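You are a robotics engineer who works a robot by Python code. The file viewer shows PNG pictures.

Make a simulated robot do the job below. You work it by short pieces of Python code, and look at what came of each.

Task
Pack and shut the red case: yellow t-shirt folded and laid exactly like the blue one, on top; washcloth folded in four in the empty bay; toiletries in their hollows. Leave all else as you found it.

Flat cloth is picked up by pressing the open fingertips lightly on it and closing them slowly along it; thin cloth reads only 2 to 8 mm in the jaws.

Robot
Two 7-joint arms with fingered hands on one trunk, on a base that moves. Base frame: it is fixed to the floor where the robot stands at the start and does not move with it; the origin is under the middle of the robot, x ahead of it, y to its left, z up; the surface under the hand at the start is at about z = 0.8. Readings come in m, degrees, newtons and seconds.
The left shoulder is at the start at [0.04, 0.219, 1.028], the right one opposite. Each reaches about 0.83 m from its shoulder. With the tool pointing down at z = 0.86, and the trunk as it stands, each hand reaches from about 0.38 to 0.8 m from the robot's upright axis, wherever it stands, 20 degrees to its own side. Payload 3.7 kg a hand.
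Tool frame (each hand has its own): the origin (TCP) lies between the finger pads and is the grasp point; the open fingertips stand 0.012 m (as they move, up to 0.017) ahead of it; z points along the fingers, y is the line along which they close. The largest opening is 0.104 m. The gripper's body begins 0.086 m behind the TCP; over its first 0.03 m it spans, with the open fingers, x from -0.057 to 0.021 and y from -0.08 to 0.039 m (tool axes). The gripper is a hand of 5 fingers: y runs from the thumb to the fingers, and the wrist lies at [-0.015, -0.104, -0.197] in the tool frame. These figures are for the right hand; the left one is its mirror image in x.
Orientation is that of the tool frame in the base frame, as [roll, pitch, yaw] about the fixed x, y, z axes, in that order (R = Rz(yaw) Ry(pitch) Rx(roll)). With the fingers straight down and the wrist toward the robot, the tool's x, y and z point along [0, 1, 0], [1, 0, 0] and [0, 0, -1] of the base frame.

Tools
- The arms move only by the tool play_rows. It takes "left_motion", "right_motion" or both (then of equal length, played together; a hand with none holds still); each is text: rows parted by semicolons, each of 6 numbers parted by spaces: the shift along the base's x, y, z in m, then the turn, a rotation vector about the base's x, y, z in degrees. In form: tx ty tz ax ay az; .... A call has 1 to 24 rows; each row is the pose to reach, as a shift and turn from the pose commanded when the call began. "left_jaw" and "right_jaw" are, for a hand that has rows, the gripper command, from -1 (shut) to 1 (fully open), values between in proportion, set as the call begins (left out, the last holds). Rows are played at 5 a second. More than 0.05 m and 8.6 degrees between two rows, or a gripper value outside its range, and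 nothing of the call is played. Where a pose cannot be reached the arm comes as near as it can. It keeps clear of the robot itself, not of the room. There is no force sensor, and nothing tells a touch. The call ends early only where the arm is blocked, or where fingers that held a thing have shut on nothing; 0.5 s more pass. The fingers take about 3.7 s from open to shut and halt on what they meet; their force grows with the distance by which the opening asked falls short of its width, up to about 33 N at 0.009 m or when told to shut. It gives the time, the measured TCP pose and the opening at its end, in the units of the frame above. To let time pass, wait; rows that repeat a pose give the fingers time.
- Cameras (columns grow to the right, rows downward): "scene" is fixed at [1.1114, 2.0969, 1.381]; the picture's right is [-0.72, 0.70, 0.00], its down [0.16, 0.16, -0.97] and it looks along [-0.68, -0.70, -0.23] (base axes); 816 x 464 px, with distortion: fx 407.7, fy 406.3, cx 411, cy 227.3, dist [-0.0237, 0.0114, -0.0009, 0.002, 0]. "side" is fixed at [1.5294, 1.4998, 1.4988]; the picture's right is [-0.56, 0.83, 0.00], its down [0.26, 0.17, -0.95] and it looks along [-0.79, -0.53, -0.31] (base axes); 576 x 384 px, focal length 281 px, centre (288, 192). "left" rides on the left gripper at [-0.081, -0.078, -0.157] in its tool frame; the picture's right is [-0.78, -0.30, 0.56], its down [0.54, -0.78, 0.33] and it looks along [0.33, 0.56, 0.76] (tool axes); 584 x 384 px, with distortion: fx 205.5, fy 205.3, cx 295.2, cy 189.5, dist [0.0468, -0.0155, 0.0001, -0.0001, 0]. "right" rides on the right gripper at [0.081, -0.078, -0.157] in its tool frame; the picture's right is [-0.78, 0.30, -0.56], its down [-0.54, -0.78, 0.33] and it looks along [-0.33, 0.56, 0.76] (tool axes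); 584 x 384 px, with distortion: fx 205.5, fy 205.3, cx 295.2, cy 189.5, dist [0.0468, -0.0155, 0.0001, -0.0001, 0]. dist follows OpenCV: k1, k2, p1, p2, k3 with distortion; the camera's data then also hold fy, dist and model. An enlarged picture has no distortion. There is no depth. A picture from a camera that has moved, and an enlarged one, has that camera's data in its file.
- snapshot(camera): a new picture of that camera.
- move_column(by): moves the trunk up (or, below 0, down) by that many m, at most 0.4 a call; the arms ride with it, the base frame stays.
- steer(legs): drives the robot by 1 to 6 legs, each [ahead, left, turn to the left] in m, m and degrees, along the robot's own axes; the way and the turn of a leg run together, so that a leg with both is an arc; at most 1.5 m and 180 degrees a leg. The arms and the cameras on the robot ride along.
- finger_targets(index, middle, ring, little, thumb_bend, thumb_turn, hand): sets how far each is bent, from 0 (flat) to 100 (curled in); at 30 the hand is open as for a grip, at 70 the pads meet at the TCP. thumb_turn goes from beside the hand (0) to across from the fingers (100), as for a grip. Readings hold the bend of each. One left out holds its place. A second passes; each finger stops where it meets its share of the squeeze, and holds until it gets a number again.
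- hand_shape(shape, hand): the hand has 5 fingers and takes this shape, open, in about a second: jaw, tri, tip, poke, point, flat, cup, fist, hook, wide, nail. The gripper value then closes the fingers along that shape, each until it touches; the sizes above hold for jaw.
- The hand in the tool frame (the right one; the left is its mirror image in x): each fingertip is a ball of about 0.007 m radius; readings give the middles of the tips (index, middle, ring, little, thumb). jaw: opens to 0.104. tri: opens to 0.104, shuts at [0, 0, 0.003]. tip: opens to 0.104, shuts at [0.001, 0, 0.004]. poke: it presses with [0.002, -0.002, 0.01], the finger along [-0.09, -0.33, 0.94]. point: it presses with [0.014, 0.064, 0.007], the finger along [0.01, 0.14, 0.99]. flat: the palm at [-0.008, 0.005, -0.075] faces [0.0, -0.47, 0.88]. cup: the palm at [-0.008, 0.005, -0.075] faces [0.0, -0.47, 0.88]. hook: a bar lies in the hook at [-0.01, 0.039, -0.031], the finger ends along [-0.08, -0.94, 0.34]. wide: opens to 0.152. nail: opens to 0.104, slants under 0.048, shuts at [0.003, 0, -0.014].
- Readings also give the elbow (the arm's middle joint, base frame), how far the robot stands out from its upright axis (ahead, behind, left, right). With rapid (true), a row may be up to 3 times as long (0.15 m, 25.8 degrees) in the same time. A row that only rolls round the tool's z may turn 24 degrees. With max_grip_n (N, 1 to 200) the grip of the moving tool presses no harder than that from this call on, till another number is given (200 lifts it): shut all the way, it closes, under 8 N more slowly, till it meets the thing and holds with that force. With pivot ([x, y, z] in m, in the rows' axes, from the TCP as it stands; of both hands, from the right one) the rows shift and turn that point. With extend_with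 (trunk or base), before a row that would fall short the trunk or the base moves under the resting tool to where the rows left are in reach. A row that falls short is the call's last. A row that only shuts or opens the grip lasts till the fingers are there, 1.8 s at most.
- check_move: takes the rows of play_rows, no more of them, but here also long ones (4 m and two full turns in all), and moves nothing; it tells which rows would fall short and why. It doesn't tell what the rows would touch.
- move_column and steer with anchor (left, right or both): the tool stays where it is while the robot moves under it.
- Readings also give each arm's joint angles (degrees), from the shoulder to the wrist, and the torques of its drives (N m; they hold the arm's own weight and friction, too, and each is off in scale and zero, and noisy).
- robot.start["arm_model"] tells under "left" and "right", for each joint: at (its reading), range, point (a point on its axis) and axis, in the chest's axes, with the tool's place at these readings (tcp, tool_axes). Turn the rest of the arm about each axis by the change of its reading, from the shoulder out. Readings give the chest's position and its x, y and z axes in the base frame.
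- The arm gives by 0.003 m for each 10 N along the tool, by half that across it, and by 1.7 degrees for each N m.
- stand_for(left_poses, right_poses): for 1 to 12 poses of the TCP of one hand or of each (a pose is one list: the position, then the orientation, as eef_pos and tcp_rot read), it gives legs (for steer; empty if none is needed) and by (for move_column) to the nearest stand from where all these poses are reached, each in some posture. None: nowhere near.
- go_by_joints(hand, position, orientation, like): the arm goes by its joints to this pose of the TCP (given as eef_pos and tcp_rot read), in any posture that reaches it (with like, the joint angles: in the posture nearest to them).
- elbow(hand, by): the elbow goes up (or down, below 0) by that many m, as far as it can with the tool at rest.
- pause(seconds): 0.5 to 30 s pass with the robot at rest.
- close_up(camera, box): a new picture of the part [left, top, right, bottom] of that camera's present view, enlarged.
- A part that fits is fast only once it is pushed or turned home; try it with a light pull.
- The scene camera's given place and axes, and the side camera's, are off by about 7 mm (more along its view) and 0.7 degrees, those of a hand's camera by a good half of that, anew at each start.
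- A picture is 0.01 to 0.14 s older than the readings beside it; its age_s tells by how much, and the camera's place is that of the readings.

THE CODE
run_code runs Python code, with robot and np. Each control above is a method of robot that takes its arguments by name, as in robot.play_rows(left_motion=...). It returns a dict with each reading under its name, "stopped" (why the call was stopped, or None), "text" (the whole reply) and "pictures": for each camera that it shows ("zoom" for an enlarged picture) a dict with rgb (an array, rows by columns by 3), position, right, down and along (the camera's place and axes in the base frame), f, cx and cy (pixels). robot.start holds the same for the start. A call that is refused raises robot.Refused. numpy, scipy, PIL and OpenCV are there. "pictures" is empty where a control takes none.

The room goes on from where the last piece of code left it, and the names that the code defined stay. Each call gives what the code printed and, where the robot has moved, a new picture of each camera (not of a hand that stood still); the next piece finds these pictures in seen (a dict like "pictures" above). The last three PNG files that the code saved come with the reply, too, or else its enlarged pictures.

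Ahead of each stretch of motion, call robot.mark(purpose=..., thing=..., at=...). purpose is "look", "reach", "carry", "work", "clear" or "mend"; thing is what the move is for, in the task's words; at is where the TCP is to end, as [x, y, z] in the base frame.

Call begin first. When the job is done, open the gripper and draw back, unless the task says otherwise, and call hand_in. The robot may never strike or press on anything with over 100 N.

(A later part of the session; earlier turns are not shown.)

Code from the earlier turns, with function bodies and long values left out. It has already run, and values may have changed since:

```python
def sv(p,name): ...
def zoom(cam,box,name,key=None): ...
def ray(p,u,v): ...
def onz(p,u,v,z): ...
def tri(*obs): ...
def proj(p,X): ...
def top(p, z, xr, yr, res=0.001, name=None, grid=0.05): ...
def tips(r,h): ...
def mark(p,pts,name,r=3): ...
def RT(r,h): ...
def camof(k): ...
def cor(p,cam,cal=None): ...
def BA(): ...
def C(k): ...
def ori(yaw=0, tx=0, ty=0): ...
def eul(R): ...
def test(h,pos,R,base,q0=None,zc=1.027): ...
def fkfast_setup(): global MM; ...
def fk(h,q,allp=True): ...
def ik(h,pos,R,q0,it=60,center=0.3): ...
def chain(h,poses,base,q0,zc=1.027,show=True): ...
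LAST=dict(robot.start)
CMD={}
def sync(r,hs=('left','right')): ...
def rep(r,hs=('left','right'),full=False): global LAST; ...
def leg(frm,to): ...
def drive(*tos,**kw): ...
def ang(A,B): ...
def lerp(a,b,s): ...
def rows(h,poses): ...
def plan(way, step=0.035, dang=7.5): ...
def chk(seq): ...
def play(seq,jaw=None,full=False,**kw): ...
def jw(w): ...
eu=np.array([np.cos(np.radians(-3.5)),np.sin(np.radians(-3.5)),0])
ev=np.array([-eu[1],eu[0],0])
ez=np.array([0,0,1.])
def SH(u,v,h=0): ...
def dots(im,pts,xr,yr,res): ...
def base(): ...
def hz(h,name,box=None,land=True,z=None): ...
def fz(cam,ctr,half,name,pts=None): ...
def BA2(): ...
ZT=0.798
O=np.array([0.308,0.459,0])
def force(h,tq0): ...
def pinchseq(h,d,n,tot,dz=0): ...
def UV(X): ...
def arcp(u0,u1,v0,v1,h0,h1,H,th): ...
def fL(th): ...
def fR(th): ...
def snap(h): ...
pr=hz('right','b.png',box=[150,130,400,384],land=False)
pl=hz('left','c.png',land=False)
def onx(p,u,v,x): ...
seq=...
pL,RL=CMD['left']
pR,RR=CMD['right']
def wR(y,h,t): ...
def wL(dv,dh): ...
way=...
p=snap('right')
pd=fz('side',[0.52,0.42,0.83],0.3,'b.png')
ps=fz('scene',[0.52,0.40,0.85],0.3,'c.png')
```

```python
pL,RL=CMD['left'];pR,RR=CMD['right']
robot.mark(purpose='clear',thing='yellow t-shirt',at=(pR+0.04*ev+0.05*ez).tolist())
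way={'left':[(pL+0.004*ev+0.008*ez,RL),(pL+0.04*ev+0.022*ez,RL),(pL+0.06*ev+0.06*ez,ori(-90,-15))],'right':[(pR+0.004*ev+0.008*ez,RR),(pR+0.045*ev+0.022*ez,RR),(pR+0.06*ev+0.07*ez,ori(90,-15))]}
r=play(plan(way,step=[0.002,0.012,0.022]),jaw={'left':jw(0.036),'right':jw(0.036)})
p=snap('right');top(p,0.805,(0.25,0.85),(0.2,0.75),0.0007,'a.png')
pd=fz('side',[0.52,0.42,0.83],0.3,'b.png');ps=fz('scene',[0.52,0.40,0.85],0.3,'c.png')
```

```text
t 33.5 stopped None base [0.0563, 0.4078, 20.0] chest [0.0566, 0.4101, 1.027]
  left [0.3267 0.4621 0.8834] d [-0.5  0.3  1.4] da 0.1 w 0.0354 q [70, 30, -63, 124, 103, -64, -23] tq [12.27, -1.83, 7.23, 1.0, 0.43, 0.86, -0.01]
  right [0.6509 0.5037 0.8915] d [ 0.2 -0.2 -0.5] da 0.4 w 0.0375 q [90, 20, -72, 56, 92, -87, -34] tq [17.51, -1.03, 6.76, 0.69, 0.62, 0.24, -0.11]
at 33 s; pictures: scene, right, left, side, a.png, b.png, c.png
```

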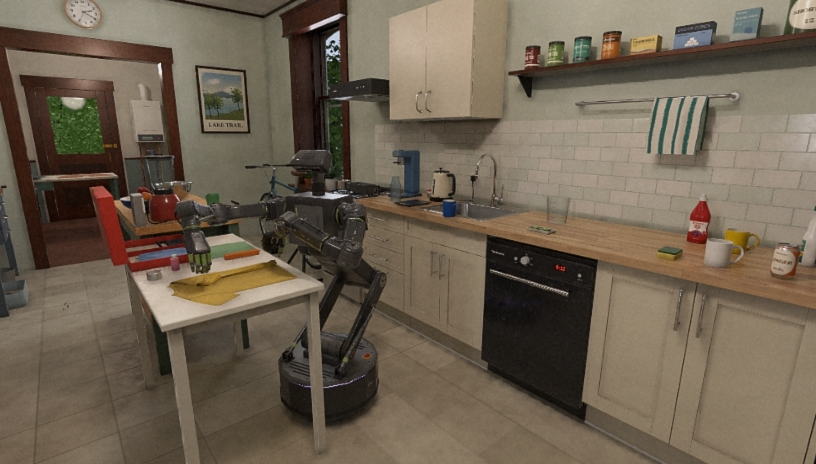

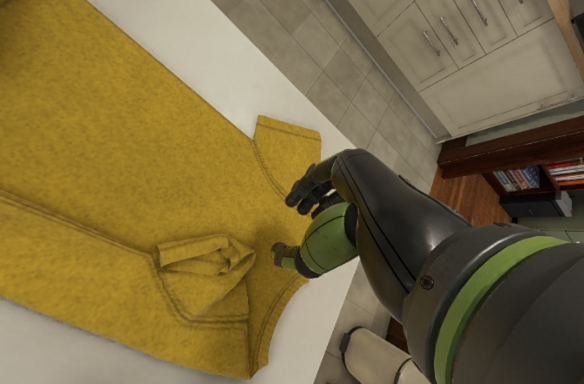

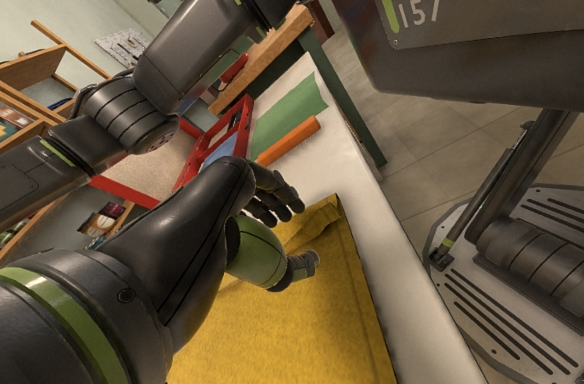

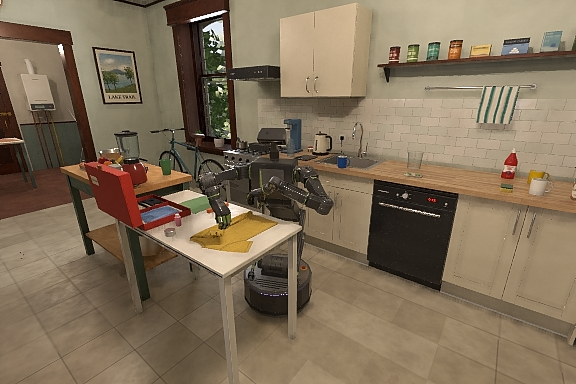

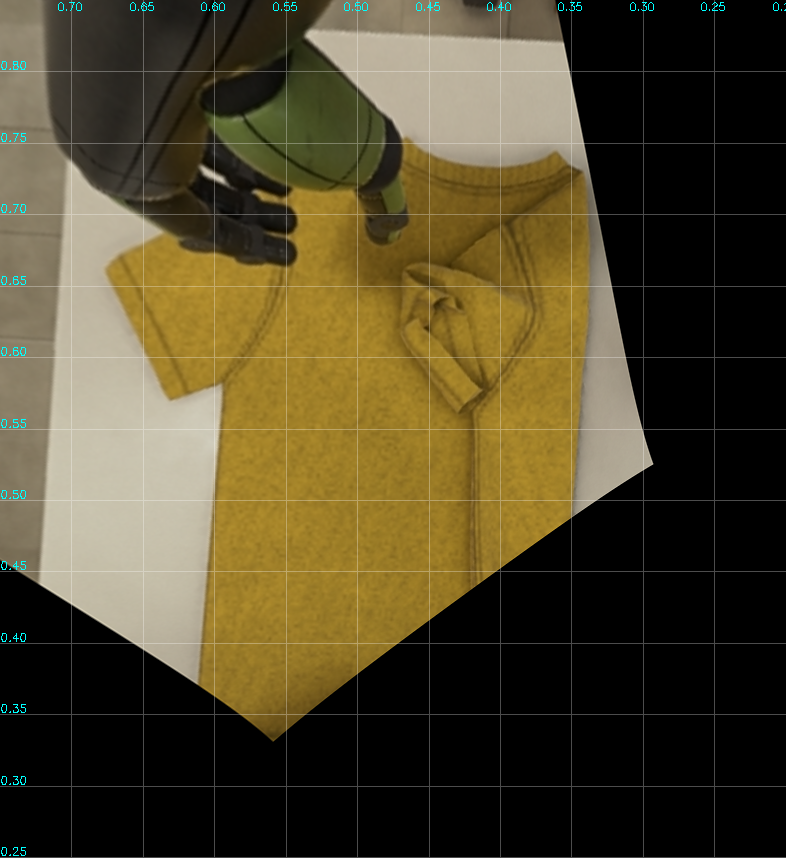

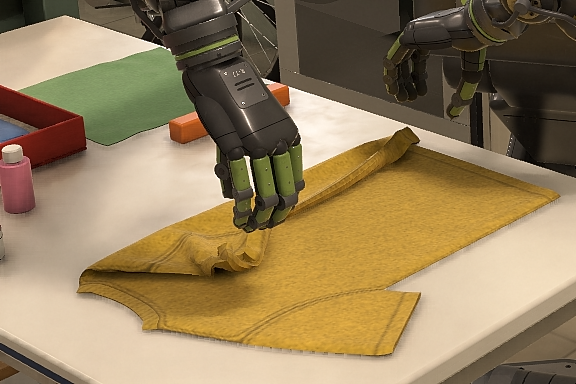

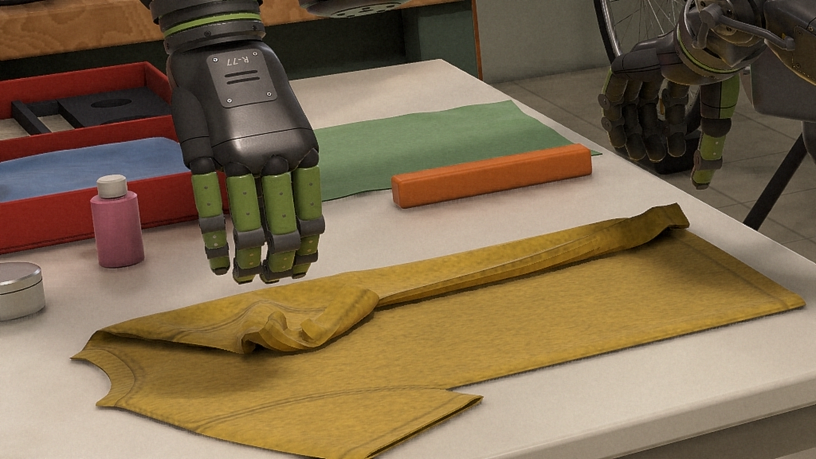

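```python
pr=hz('right','a.png',box=[130,205,290,335],land=False);pl=hz('left','b.png',box=[260,170,370,280],land=False)
pd2=fz('side',[0.36,0.41,0.81],0.12,'c.png')
```

```text
at 33 s; pictures: a.png, b.png, c.png
```

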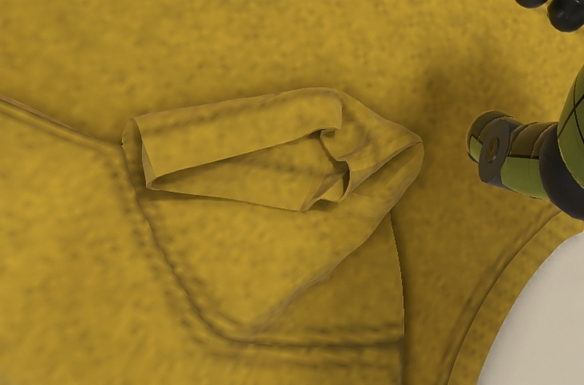

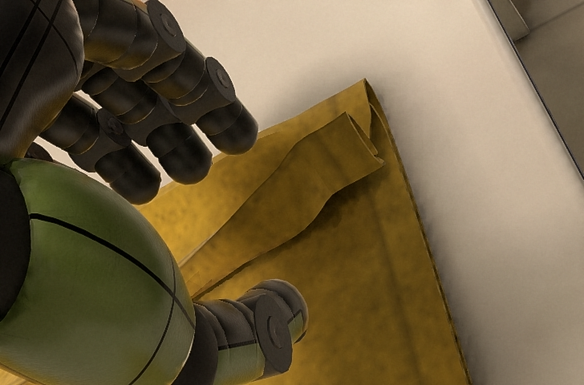

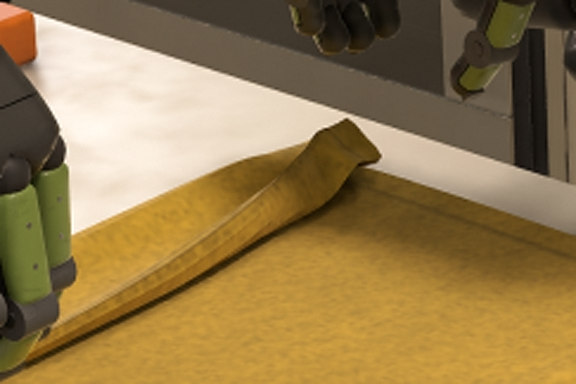

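```python
print('curl outer',tri((pl,347,112),(pd2,347,119)))
print('curl inner',tri((pl,384,162),(pd2,381,157)))
print('fold corner',onx(pl,365,78,0.302),onz(pl,365,78,0.808))
ps2=fz('scene',[0.61,0.43,0.82],0.1,'a.png');pd3=fz('side',[0.61,0.43,0.82],0.1,'b.png');ps3=fz('scene',[0.36,0.41,0.81],0.1,'c.png')
for n,(u,v) in {'cuff low corner':(148,188),'lip A':(335,130),'lip B':(305,210),'tip':(422,143),'armpit':(124,145)}.items(): print(n,onz(pr,u,v,0.815),onz(pr,u,v,0.825))
```

```text
curl outer (array([0.3067, 0.3953, 0.825 ]), [0.001, 0.001])
curl inner (array([0.3047, 0.4124, 0.8103]), [0.0009, 0.0009])
fold corner [0.302  0.3604 0.7982] [0.2994 0.37   0.808 ]
cuff low corner [0.5788 0.4132 0.815 ] [0.5785 0.4153 0.825 ]
lip A [0.6246 0.4562 0.815 ] [0.6225 0.4566 0.825 ]
lip B [0.6301 0.4264 0.815 ] [0.6278 0.428  0.825 ]
tip [0.6588 0.4666 0.815 ] [0.6554 0.4667 0.825 ]
armpit [0.5646 0.4223 0.815 ] [0.5648 0.4241 0.825 ]
at 33 s; pictures: a.png, b.png, c.png
```

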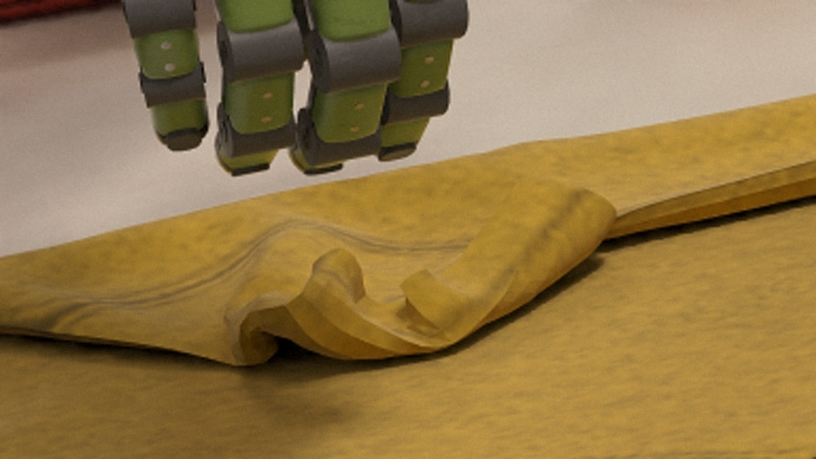

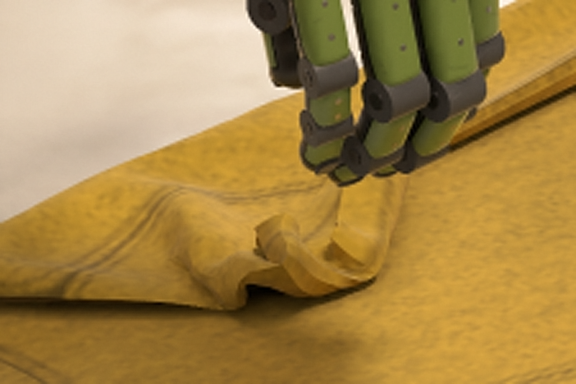

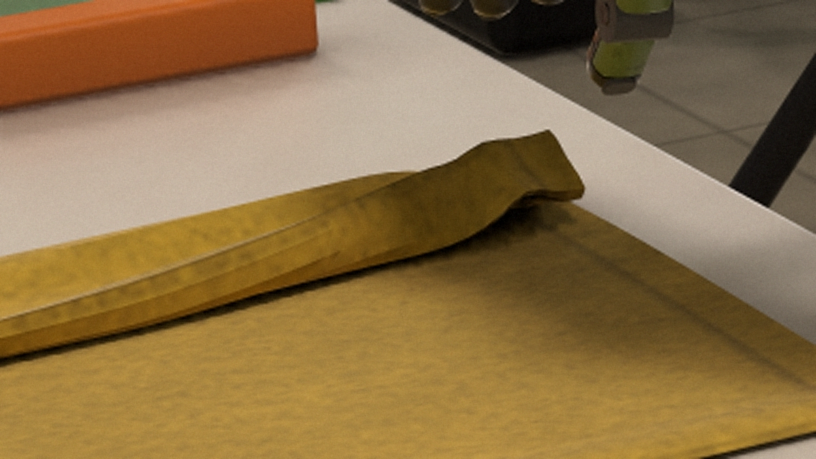

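```python
RLs=ori(-92,15);RRs=ori(90,15)
def byL(x,y,z): return (np.array([x,y,z])-RLs@np.array([0.003,0.025,0.004]),RLs)
def byR(x,y,z): return (np.array([x,y,z])-RRs@np.array([0,-0.026,0.003]),RRs)
way={'left':[byL(0.324,0.382,0.85),byL(0.324,0.383,0.821),byL(0.325,0.408,0.819),byL(0.326,0.428,0.814),byL(0.328,0.455,0.8135),byL(0.33,0.48,0.86)],
     'right':[byR(0.617,0.402,0.855),byR(0.617,0.405,0.819),byR(0.617,0.44,0.814),byR(0.617,0.47,0.811),byR(0.617,0.505,0.811),byR(0.62,0.52,0.865)]}
seq=plan(way,step=[0.03,0.015,0.009,0.008,0.009,0.025]);chk(seq)
robot.mark(purpose='work',thing='yellow t-shirt',at=way['right'][-2][0].tolist())
r=play(seq)
p=snap('right');top(p,0.805,(0.25,0.85),(0.2,0.75),0.0007,'a.png')
pd=fz('side',[0.52,0.42,0.83],0.3,'b.png');ps=fz('scene',[0.52,0.40,0.85],0.3,'c.png')
```

```text
every row is in reach
left fingertips at the last pose, as now bent (base frame): [[0.32, 0.481, 0.861], [0.337, 0.48, 0.861], [0.354, 0.477, 0.865], [0.369, 0.472, 0.875], [0.328, 0.529, 0.875]]
right fingertips at the last pose, as now bent (base frame): [[0.614, 0.57, 0.877], [0.631, 0.569, 0.877], [0.647, 0.568, 0.881], [0.663, 0.568, 0.893], [0.62, 0.52, 0.865]]
t 38.5 stopped None base [0.0563, 0.4078, 20.0] chest [0.0565, 0.4099, 1.0273]
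  left [0.3264 0.5032 0.8716] d [-1.5  0.   1.2] da 0.3 w 0.0354 q [88, 22, -75, 120, 101, -82, -13] tq [12.93, -2.22, 7.24, -0.19, 0.17, 0.48, 0.0]
  right [0.6202 0.5438 0.8737] d [ 0.2 -0.5 -0.9] da 0.2 w 0.0375 q [74, 33, -61, 79, 99, -62, -34] tq [15.52, 0.19, 7.43, 1.75, 0.81, 0.65, -0.16]
at 39 s; pictures: scene, right, left, side, a.png, b.png, c.png
```

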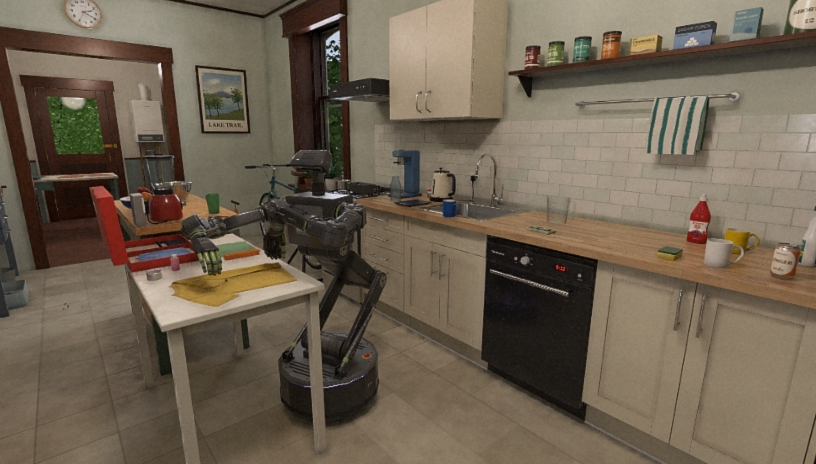

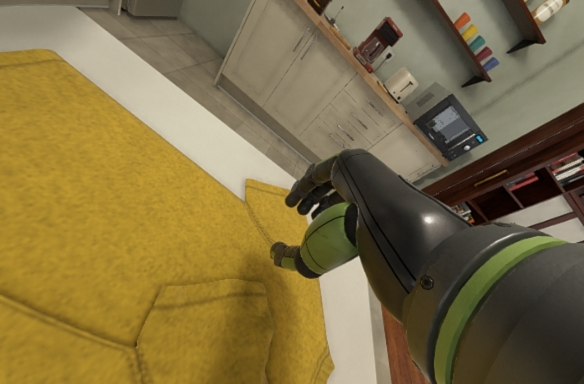

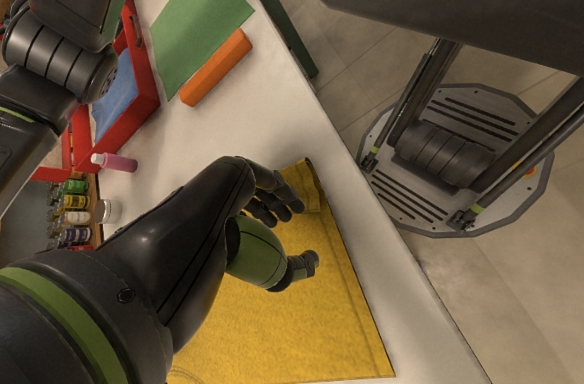

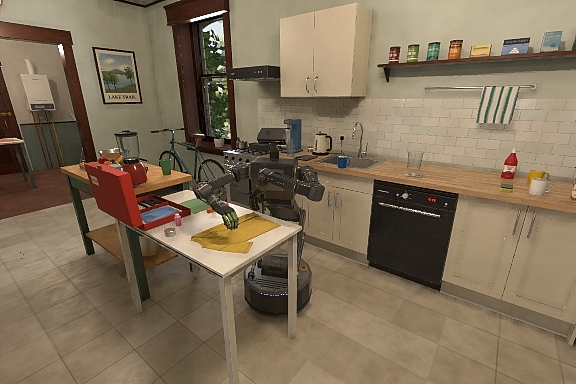

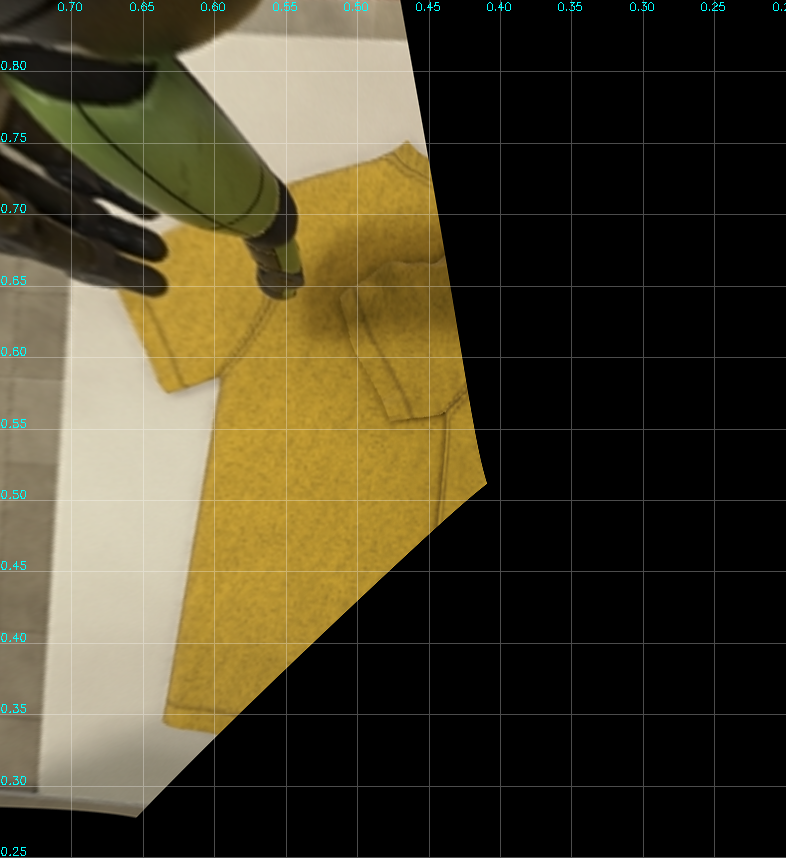

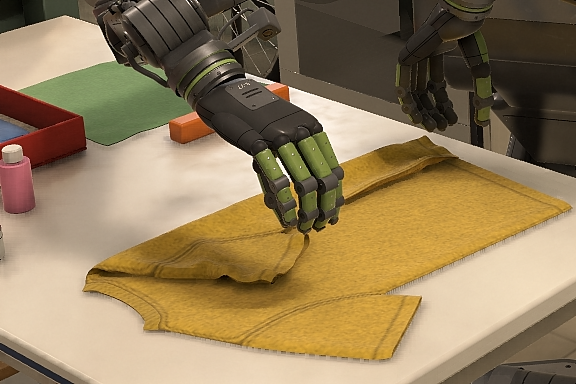

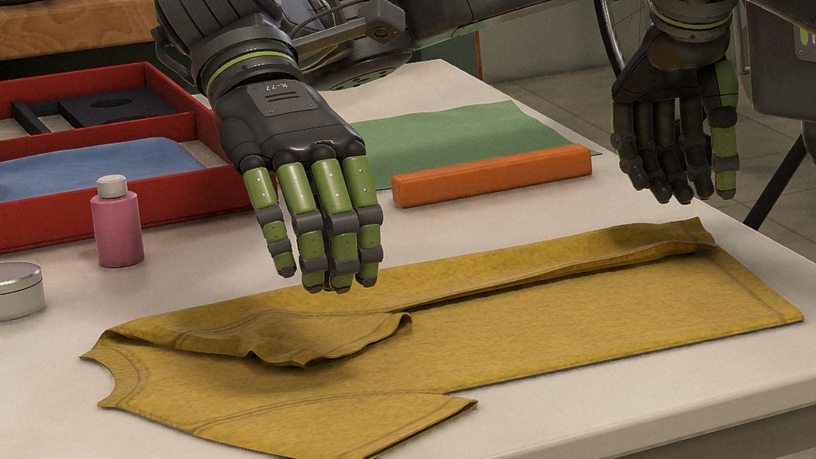

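```python
pl=snap('left')
pd=fz('side',[0.53,0.5,0.81],0.29,None);ps=fz('scene',[0.53,0.5,0.81],0.3,None)
top(pd,0.802,(0.25,0.8),(0.28,0.75),0.0007,'a.png',grid=0.025)
top(pl,0.803,(0.25,0.8),(0.28,0.75),0.0007,'b.png',grid=0.025)
sv(pd,'c.png')
```

```text
at 39 s; pictures: a.png, b.png, c.png
```

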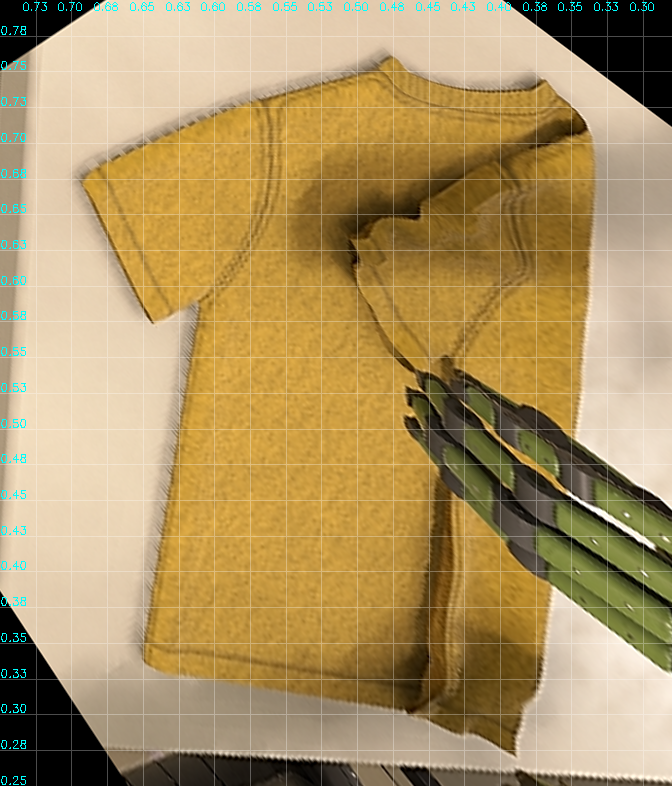

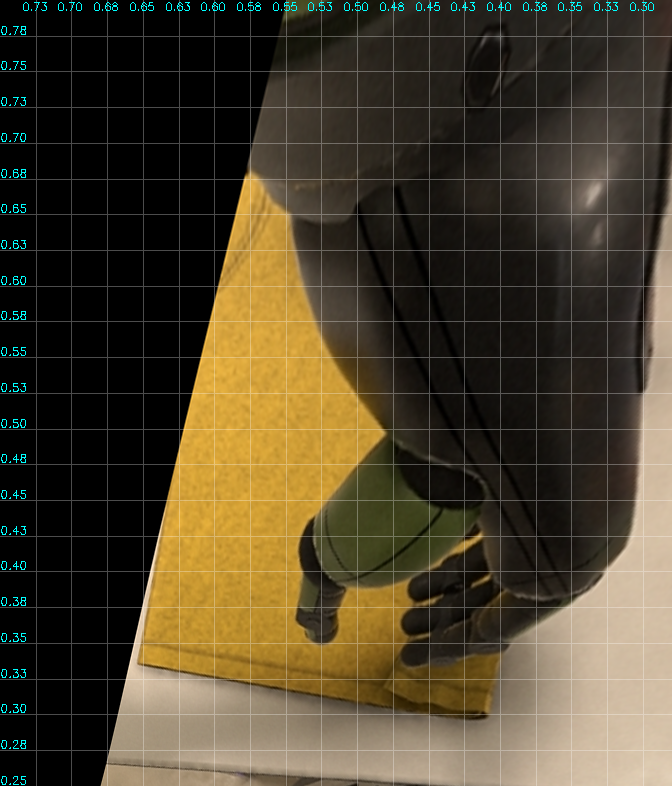

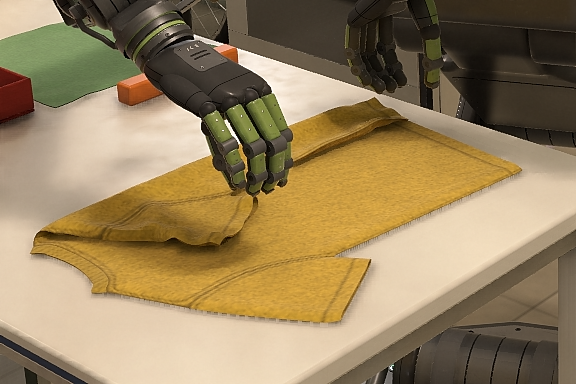

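```python
def frame(o,yaw):
    global O,eu,ev
    O=np.array([o[0],o[1],0.]);eu=np.array([np.cos(np.radians(yaw)),np.sin(np.radians(yaw)),0]);ev=np.array([-eu[1],eu[0],0])
frame((0.311,0.487),-8.4)
b=(0.045,0.51,22)
chain('right',[([0.659,0.653,0.81],ori(93)),([0.66,0.52,0.9],ori(86,14)),([0.65,0.42,0.826],ori(78,28))],b,LAST['right_joint angles'])
chain('left',[(SH(0.02,0.143,0.014),ori(-98)),(SH(0.02,0.055,0.024),ori(-98,28))],b,LAST['left_joint angles'])
robot.mark(purpose='reach',thing='yellow t-shirt',at=[0.659,0.653,0.81])
r=drive(b)
```

```text
right [0.66 0.65 0.81] err 0.000 0.0 marg 45 [ 80.  23. -71.  54.  99. -69. -45.] elb [0.48 0.33 0.98]
  right [0.66 0.52 0.9 ] err 0.000 0.0 marg 46 [ 76.  50. -60.  76. 111. -69. -43.] elb [0.45 0.19 0.99]
  right [0.65 0.42 0.83] err 0.000 0.0 marg 38 [ 43.  63. -37.  81. 125. -60. -59.] elb [0.38 0.11 0.93]
  left [0.35 0.63 0.81] err 0.000 0.0 marg 32 [ 78.  30. -79. 111. 106. -70. -43.] elb [0.21 0.96 0.97]
  left [0.34 0.54 0.82] err 0.000 0.0 marg 21 [ 99.  -1. -95. 103. 104. -76. -17.] elb [0.3  0.82 1.07]
legs [[0.0261, 0.0995, 2.0]]
t 40.6 stopped None base [0.0402, 0.514, 21.9] chest [0.0467, 0.5113, 1.0271]
  left [0.3136 0.6134 0.8714] d [0. 0. 0.] da 0.0 w 0.0354 q [88, 22, -75, 120, 101, -82, -13] tq [13.04, -2.06, 7.34, 0.39, 0.15, 0.56, 0.01]
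  right [0.6054 0.6629 0.8737] d [0. 0. 0.] da 0.0 w 0.0375 q [74, 33, -61, 79, 99, -62, -34] tq [15.52, 0.7, 8.11, 2.54, 0.83, 0.68, -0.05]
at 41 s; pictures: scene, right, left, side
```

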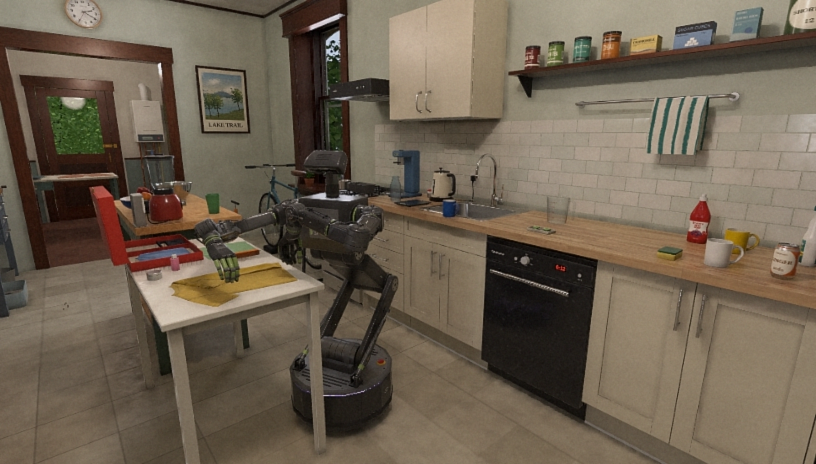

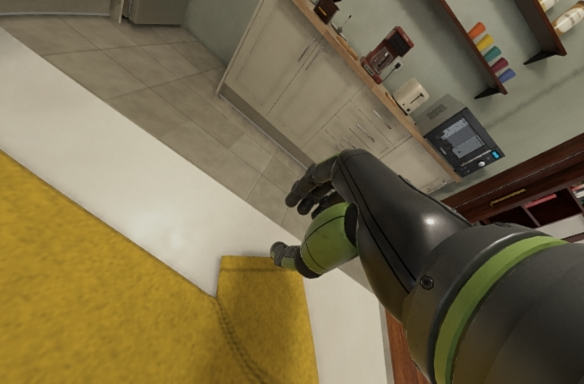

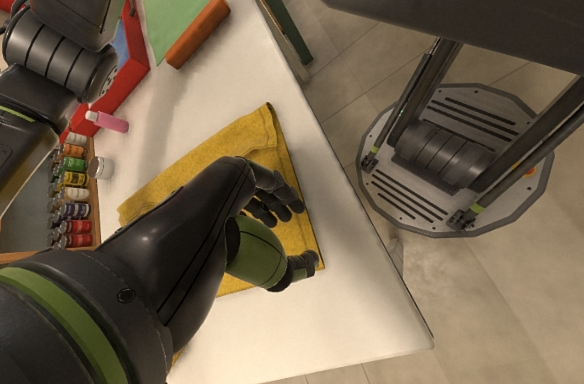

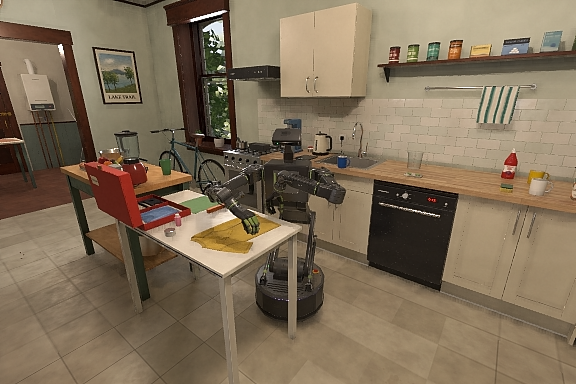

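```python
pl=cor(seen['left'],'left');pr=cor(seen['right'],'right')
hemL=onz(pl,325,269,0.801);slLu=onz(pr,300,256,0.801);slLl=onz(pr,221,256,0.802)
print(hemL,slLu,slLl,'fold corner',onz(pl,269,102,0.806))
RL=ori(-98);RR=ori(93)
gL=hemL+0.020*eu-0.021*ev;gL[2]=0.8125
gR=np.array([0.660,0.654,0.809])
seq=plan({'left':[(gL+0.018*ez,RL)],'right':[(gR+0.018*ez,RR)]},step=0.015,dang=4)
r=play(seq,jaw={'left':jw(0.031),'right':jw(0.033)})
tq0={h:np.array(LAST[h+'_joint torques']) for h in('left','right')}
pr=hz('right','a.png');pl=hz('left','b.png')
```

```text
[0.3357 0.6547 0.801 ] [0.6736 0.6899 0.801 ] [0.5752 0.639  0.802 ] fold corner [0.2961 0.4083 0.806 ]
t 42.0 stopped None base [0.0402, 0.514, 21.9] chest [0.0469, 0.5122, 1.0273]
  left [0.3531 0.6317 0.8302] d [ 0.7  0.7 -0.3] da 0.2 w 0.0294 q [75, 29, -72, 111, 105, -76, -41] tq [13.68, -2.11, 7.62, 1.84, 0.42, 0.65, -0.02]
  right [0.6597 0.6542 0.8265] d [-0.3  0.2 -0.5] da 0.3 w 0.0329 q [80, 22, -66, 54, 96, -73, -45] tq [17.52, 0.1, 6.27, 1.98, 0.78, 0.42, -0.1]
at 42 s; pictures: scene, right, left, side, a.png, b.png
```

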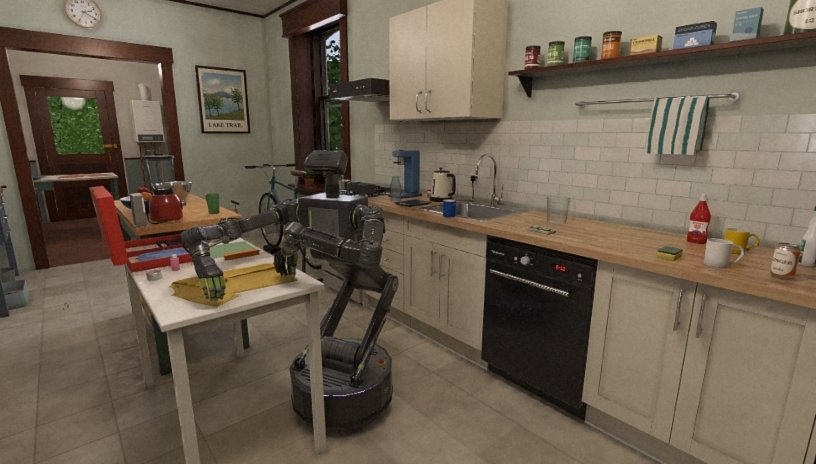

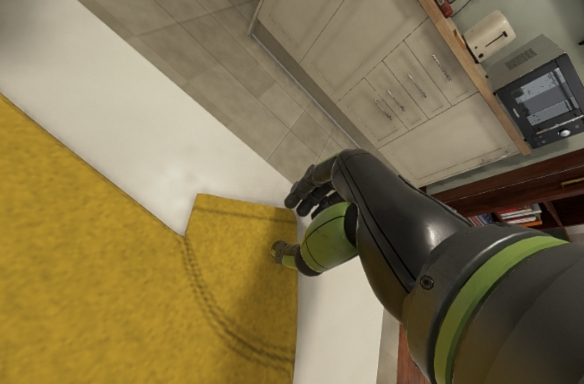

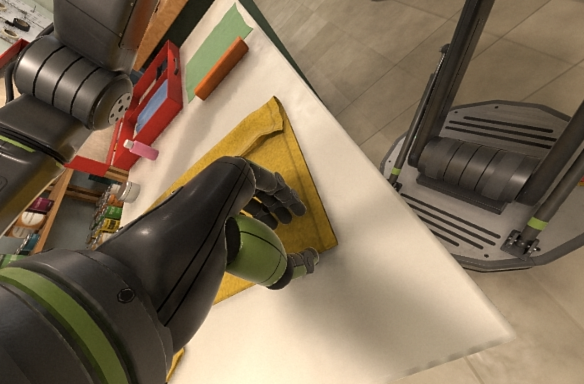

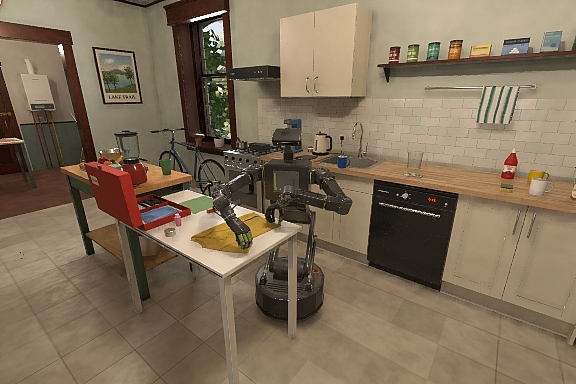

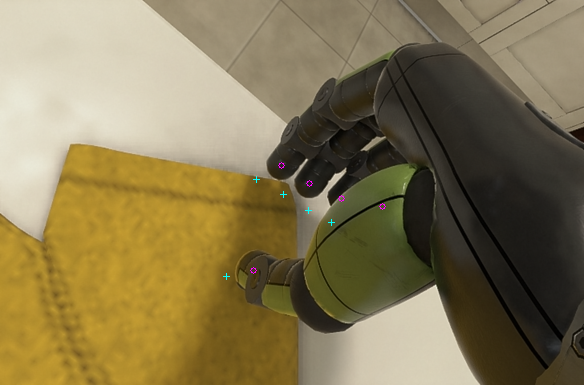

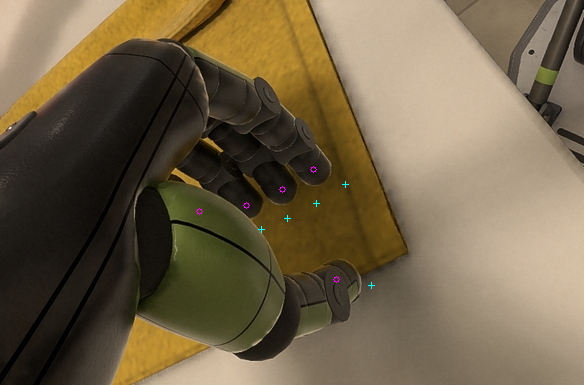

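```python
RL=ori(-98,-3)
gL=gL-0.004*ev;gL[2]=0.8095;gR[2]=0.806
r=play(plan({'left':[(gL+0.006*ez,RL),(gL,RL)],'right':[(gR+0.006*ez,RR),(gR,RR)]},step=[0.008,0.002]))
for h in tq0: print(h,force(h,tq0[h]))
print('tips uv',[np.round(UV(x),3).tolist() for x in np.vstack([tips(LAST,'left')[[0,4]],tips(LAST,'right')[[0,4]]])])
dz={h:LAST[h+'_eef_pos'][2]-CMD[h][0][2] for h in tq0};print(dz)
if min(dz.values())>0.0012:
    seq={'left':pinchseq('left',-0.012*ev,5,8,max(0,dz['left']-0.003)),'right':pinchseq('right',-0.014*RR[:,1],6,8,max(0,dz['right']-0.003))}
    r=play(seq,jaw={'left':-1,'right':-1},full=True)
pr=hz('right','a.png',land=False);pl=hz('left','b.png',land=False);ps=fz('scene',[0.5,0.6,0.83],0.25,'c.png')
```

```text
t 43.4 stopped None base [0.0402, 0.514, 21.9] chest [0.0456, 0.5116, 1.0274]
  left [0.3522 0.6273 0.8144] d [0.4 0.2 4.9] da 0.4 w 0.03 q [72, 30, -72, 111, 104, -74, -44] tq [10.56, -1.31, 4.12, 1.14, -0.08, 0.11, -0.16]
  right [0.6596 0.6551 0.808 ] d [-0.4  1.1  2. ] da 0.3 w 0.0332 q [78, 21, -66, 53, 95, -71, -46] tq [16.13, 0.09, 5.15, 2.08, 0.61, 0.18, -0.07]
left [ 0.3679  0.654  10.0875]
right [0.5865 0.1566 2.3673]
tips uv [[0.015, 0.122, 0.013], [0.02, 0.168, 0.012], [0.31, 0.239, 0.006], [0.324, 0.192, 0.007]]
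{'left': np.float64(0.0049000000000000155), 'right': np.float64(0.0020000000000000018)}
t 45.5 stopped None base [0.0402, 0.514, 21.9] chest [0.046, 0.5117, 1.0274]
  left [0.3505 0.6154 0.8141] d [0.4 0.2 2.7] da 0.3 w 0.0 q [72, 28, -72, 111, 103, -73, -42] tq [10.93, -1.19, 5.56, 1.89, 0.23, 0.5, -0.09]
    bend [70.0, 71.0, 72.0, 72.0, 70.0, 100.0] tips [[-0.0066, 0.004, 0.0034], [0.0102, 0.0014, 0.0041], [0.0288, 0.0, 0.0002], [0.0427, 0.002, -0.0117], [-0.0009, -0.0097, 0.0035]] elbow [0.207, 0.9551, 0.9422]
  right [0.6608 0.6413 0.8087] d [0.1 1.3 2.7] da 0.4 w 0.0 q [77, 24, -66, 55, 95, -72, -46] tq [15.56, 0.37, 5.58, 2.06, 0.56, 0.14, -0.16]
    bend [67.0, 71.0, 72.0, 72.0, 70.0, 100.0] tips [[0.0062, 0.0061, 0.005], [-0.01, 0.0025, 0.0048], [-0.0268, 0.0, 0.0006], [-0.043, 0.0013, -0.0129], [0.0012, -0.0064, 0.004]] elbow [0.4749, 0.328, 0.9702]
at 46 s; pictures: scene, right, left, side, a.png, b.png, c.png
```

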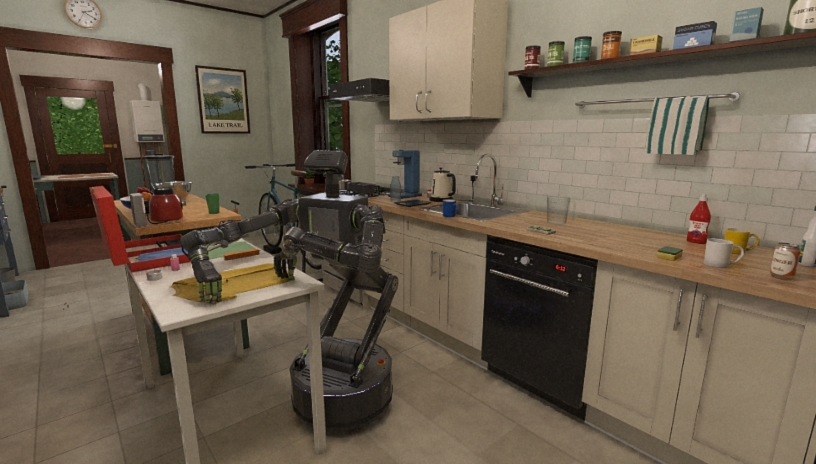

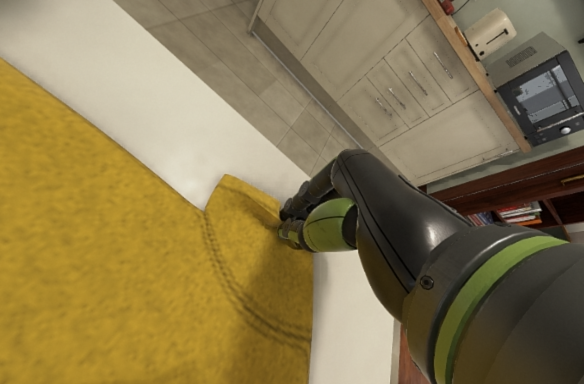

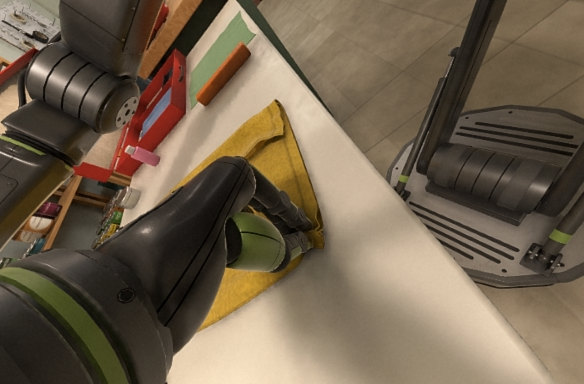

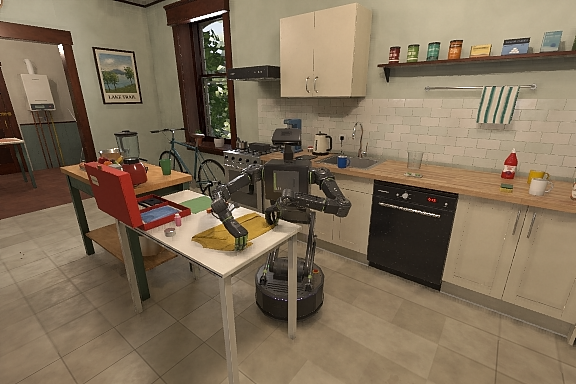

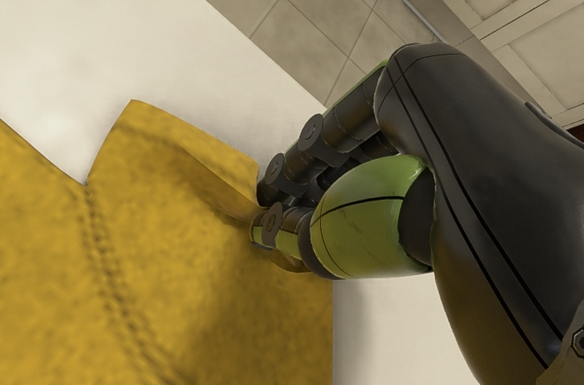

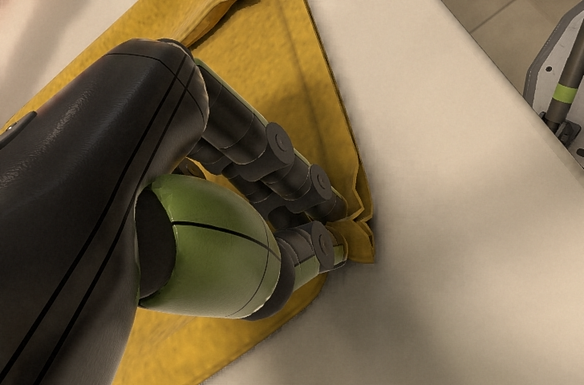

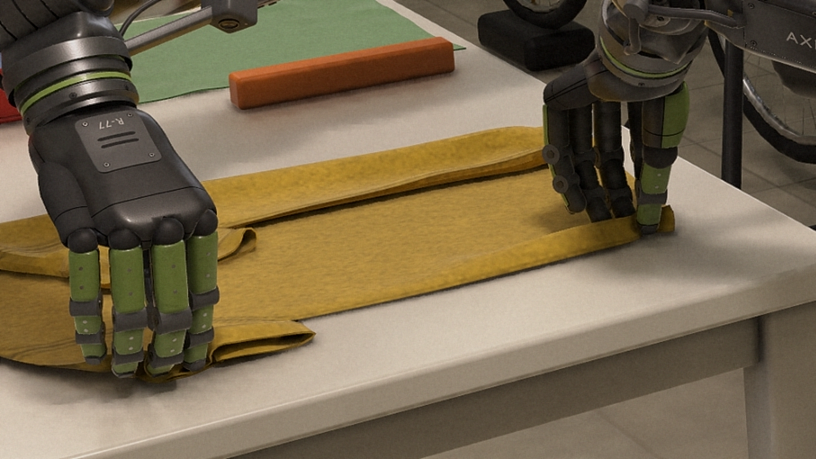

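```python
a=UV(LAST['left_eef_pos']);b=UV(LAST['right_eef_pos']);print(a,b)
from scipy.interpolate import PchipInterpolator,CubicSpline
pr_=np.array([(b[1],0.011),(0.196,0.03),(0.172,0.057),(0.142,0.079),(0.109,0.095),(0.078,0.097),(0.05,0.086),(0.026,0.065),(0.011,0.043),(0.003,0.031)])
pl_=np.array([(a[1],0.016),(0.131,0.024),(0.124,0.033),(0.115,0.040),(0.104,0.044),(0.093,0.044),(0.085,0.040),(0.078,0.035),(0.073,0.029),(0.071,0.026)])
t=np.linspace(0,1,10);cr=CubicSpline(t,pr_);cl=CubicSpline(t,pl_);ss=np.linspace(0,1,21)[1:]
seq={'left':[(SH(a[0]-0.001*s,*cl(s)),ori(-98,-3+31*s)) for s in ss],'right':[(SH(b[0]+0.003*s,*cr(s)),ori(93-17*s,26*s)) for s in ss]}
chk(seq)
robot.mark(purpose='work',thing='yellow t-shirt',at=seq['right'][-1][0].tolist())
r=play(seq)
pd=fz('side',[0.53,0.5,0.81],0.29,'b.png');ps=fz('scene',[0.53,0.5,0.81],0.3,'c.png')
top(pd,0.805,(0.25,0.8),(0.28,0.75),0.0007,'a.png',grid=0.025)
```

```text
[0.0203 0.1328 0.0161] [0.3235 0.2037 0.0107]
every row is in reach
left fingertips at the last pose, as now bent (base frame): [[0.334, 0.555, 0.819], [0.35, 0.555, 0.819], [0.368, 0.551, 0.822], [0.383, 0.542, 0.831], [0.342, 0.565, 0.825]]
right fingertips at the last pose, as now bent (base frame): [[0.63, 0.452, 0.828], [0.645, 0.445, 0.825], [0.66, 0.437, 0.826], [0.676, 0.43, 0.836], [0.633, 0.439, 0.823]]
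t 50.9 stopped None base [0.0402, 0.514, 21.9] chest [0.0465, 0.5096, 1.0274]
  left [0.3408 0.5543 0.8241] d [ 0.3 -0.1  0.1] da 0.3 w 0.0 q [89, 2, -85, 104, 96, -86, -16] tq [12.57, -1.44, 7.67, 0.58, 0.18, 0.26, -0.04]
  right [0.6341 0.4428 0.8294] d [-0.3  0.5  0.4] da 0.4 w 0.0 q [50, 66, -47, 88, 124, -53, -52] tq [10.59, 6.11, 8.05, 1.94, 0.99, 0.55, -0.06]
at 52 s; pictures: scene, right, left, side, b.png, c.png, a.png
```

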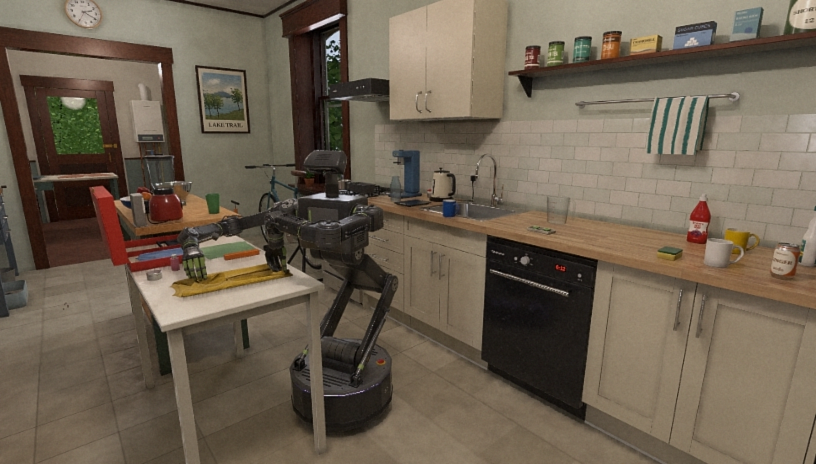

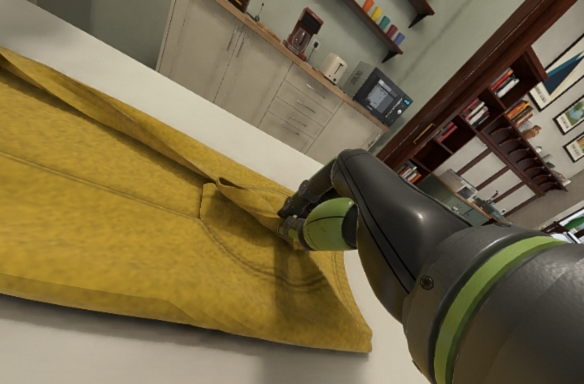

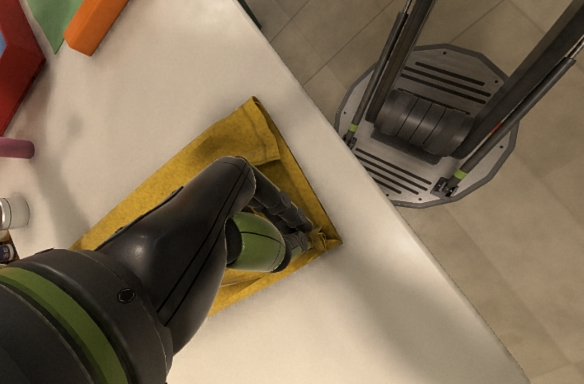

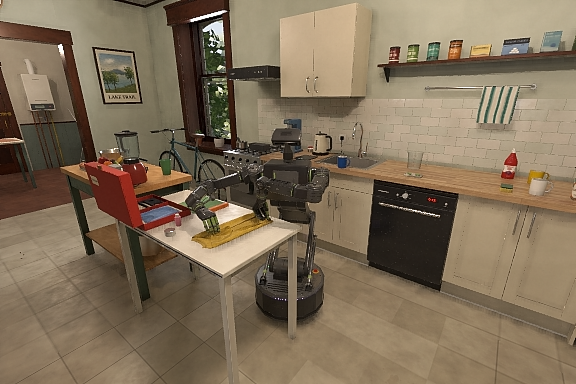

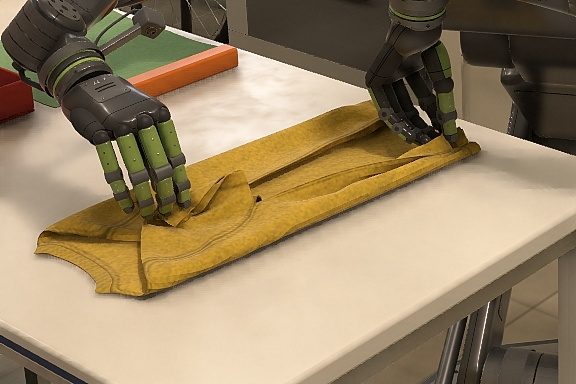

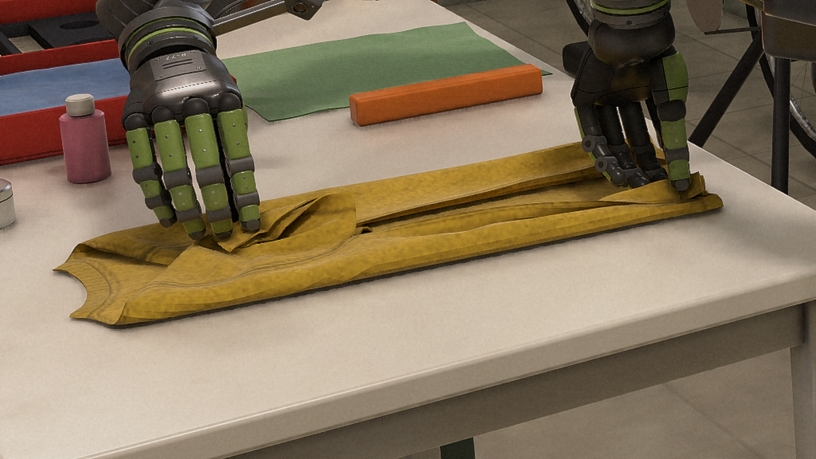

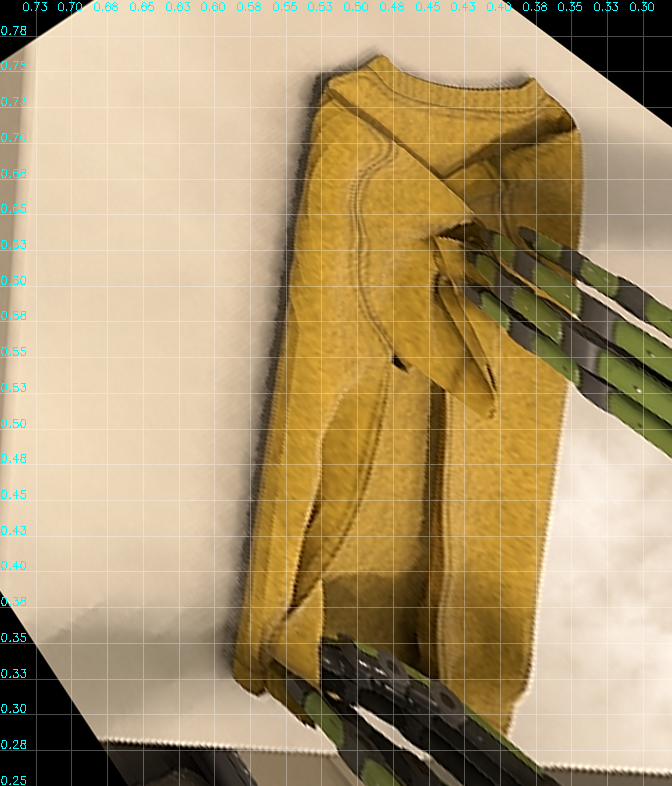

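```python
pL,RL=CMD['left'];pR,RR=CMD['right']
r=play(plan({'left':[(pL-0.02*ev-0.002*eu+0.001*ez,RL)],'right':[(pR-0.018*ev+0.002*eu,RR)]},step=0.005))
pd=fz('side',[0.53,0.5,0.81],0.29,'b.png');ps=fz('scene',[0.53,0.5,0.81],0.3,None)
top(pd,0.805,(0.25,0.8),(0.28,0.75),0.0007,'a.png',grid=0.025)
pl=snap('left');top(pl,0.806,(0.25,0.8),(0.28,0.75),0.0007,'c.png',grid=0.025)
```

```text
t 55.8 stopped None base [0.0402, 0.514, 21.9] chest [0.0467, 0.5092, 1.0275]
  left [0.3357 0.5352 0.8246] d [ 0.1  0.3 -0.4] da 0.3 w 0.0 q [91, -1, -87, 103, 97, -84, -14] tq [12.32, -1.25, 7.58, 0.3, 0.16, 0.18, -0.08]
  right [0.6339 0.4243 0.8292] d [0.1 0.1 0.2] da 0.4 w 0.0 q [48, 68, -45, 88, 126, -54, -55] tq [10.26, 5.67, 8.76, 2.37, 1.37, 0.24, -0.1]
at 57 s; pictures: scene, right, left, side, b.png, a.png, c.png
```

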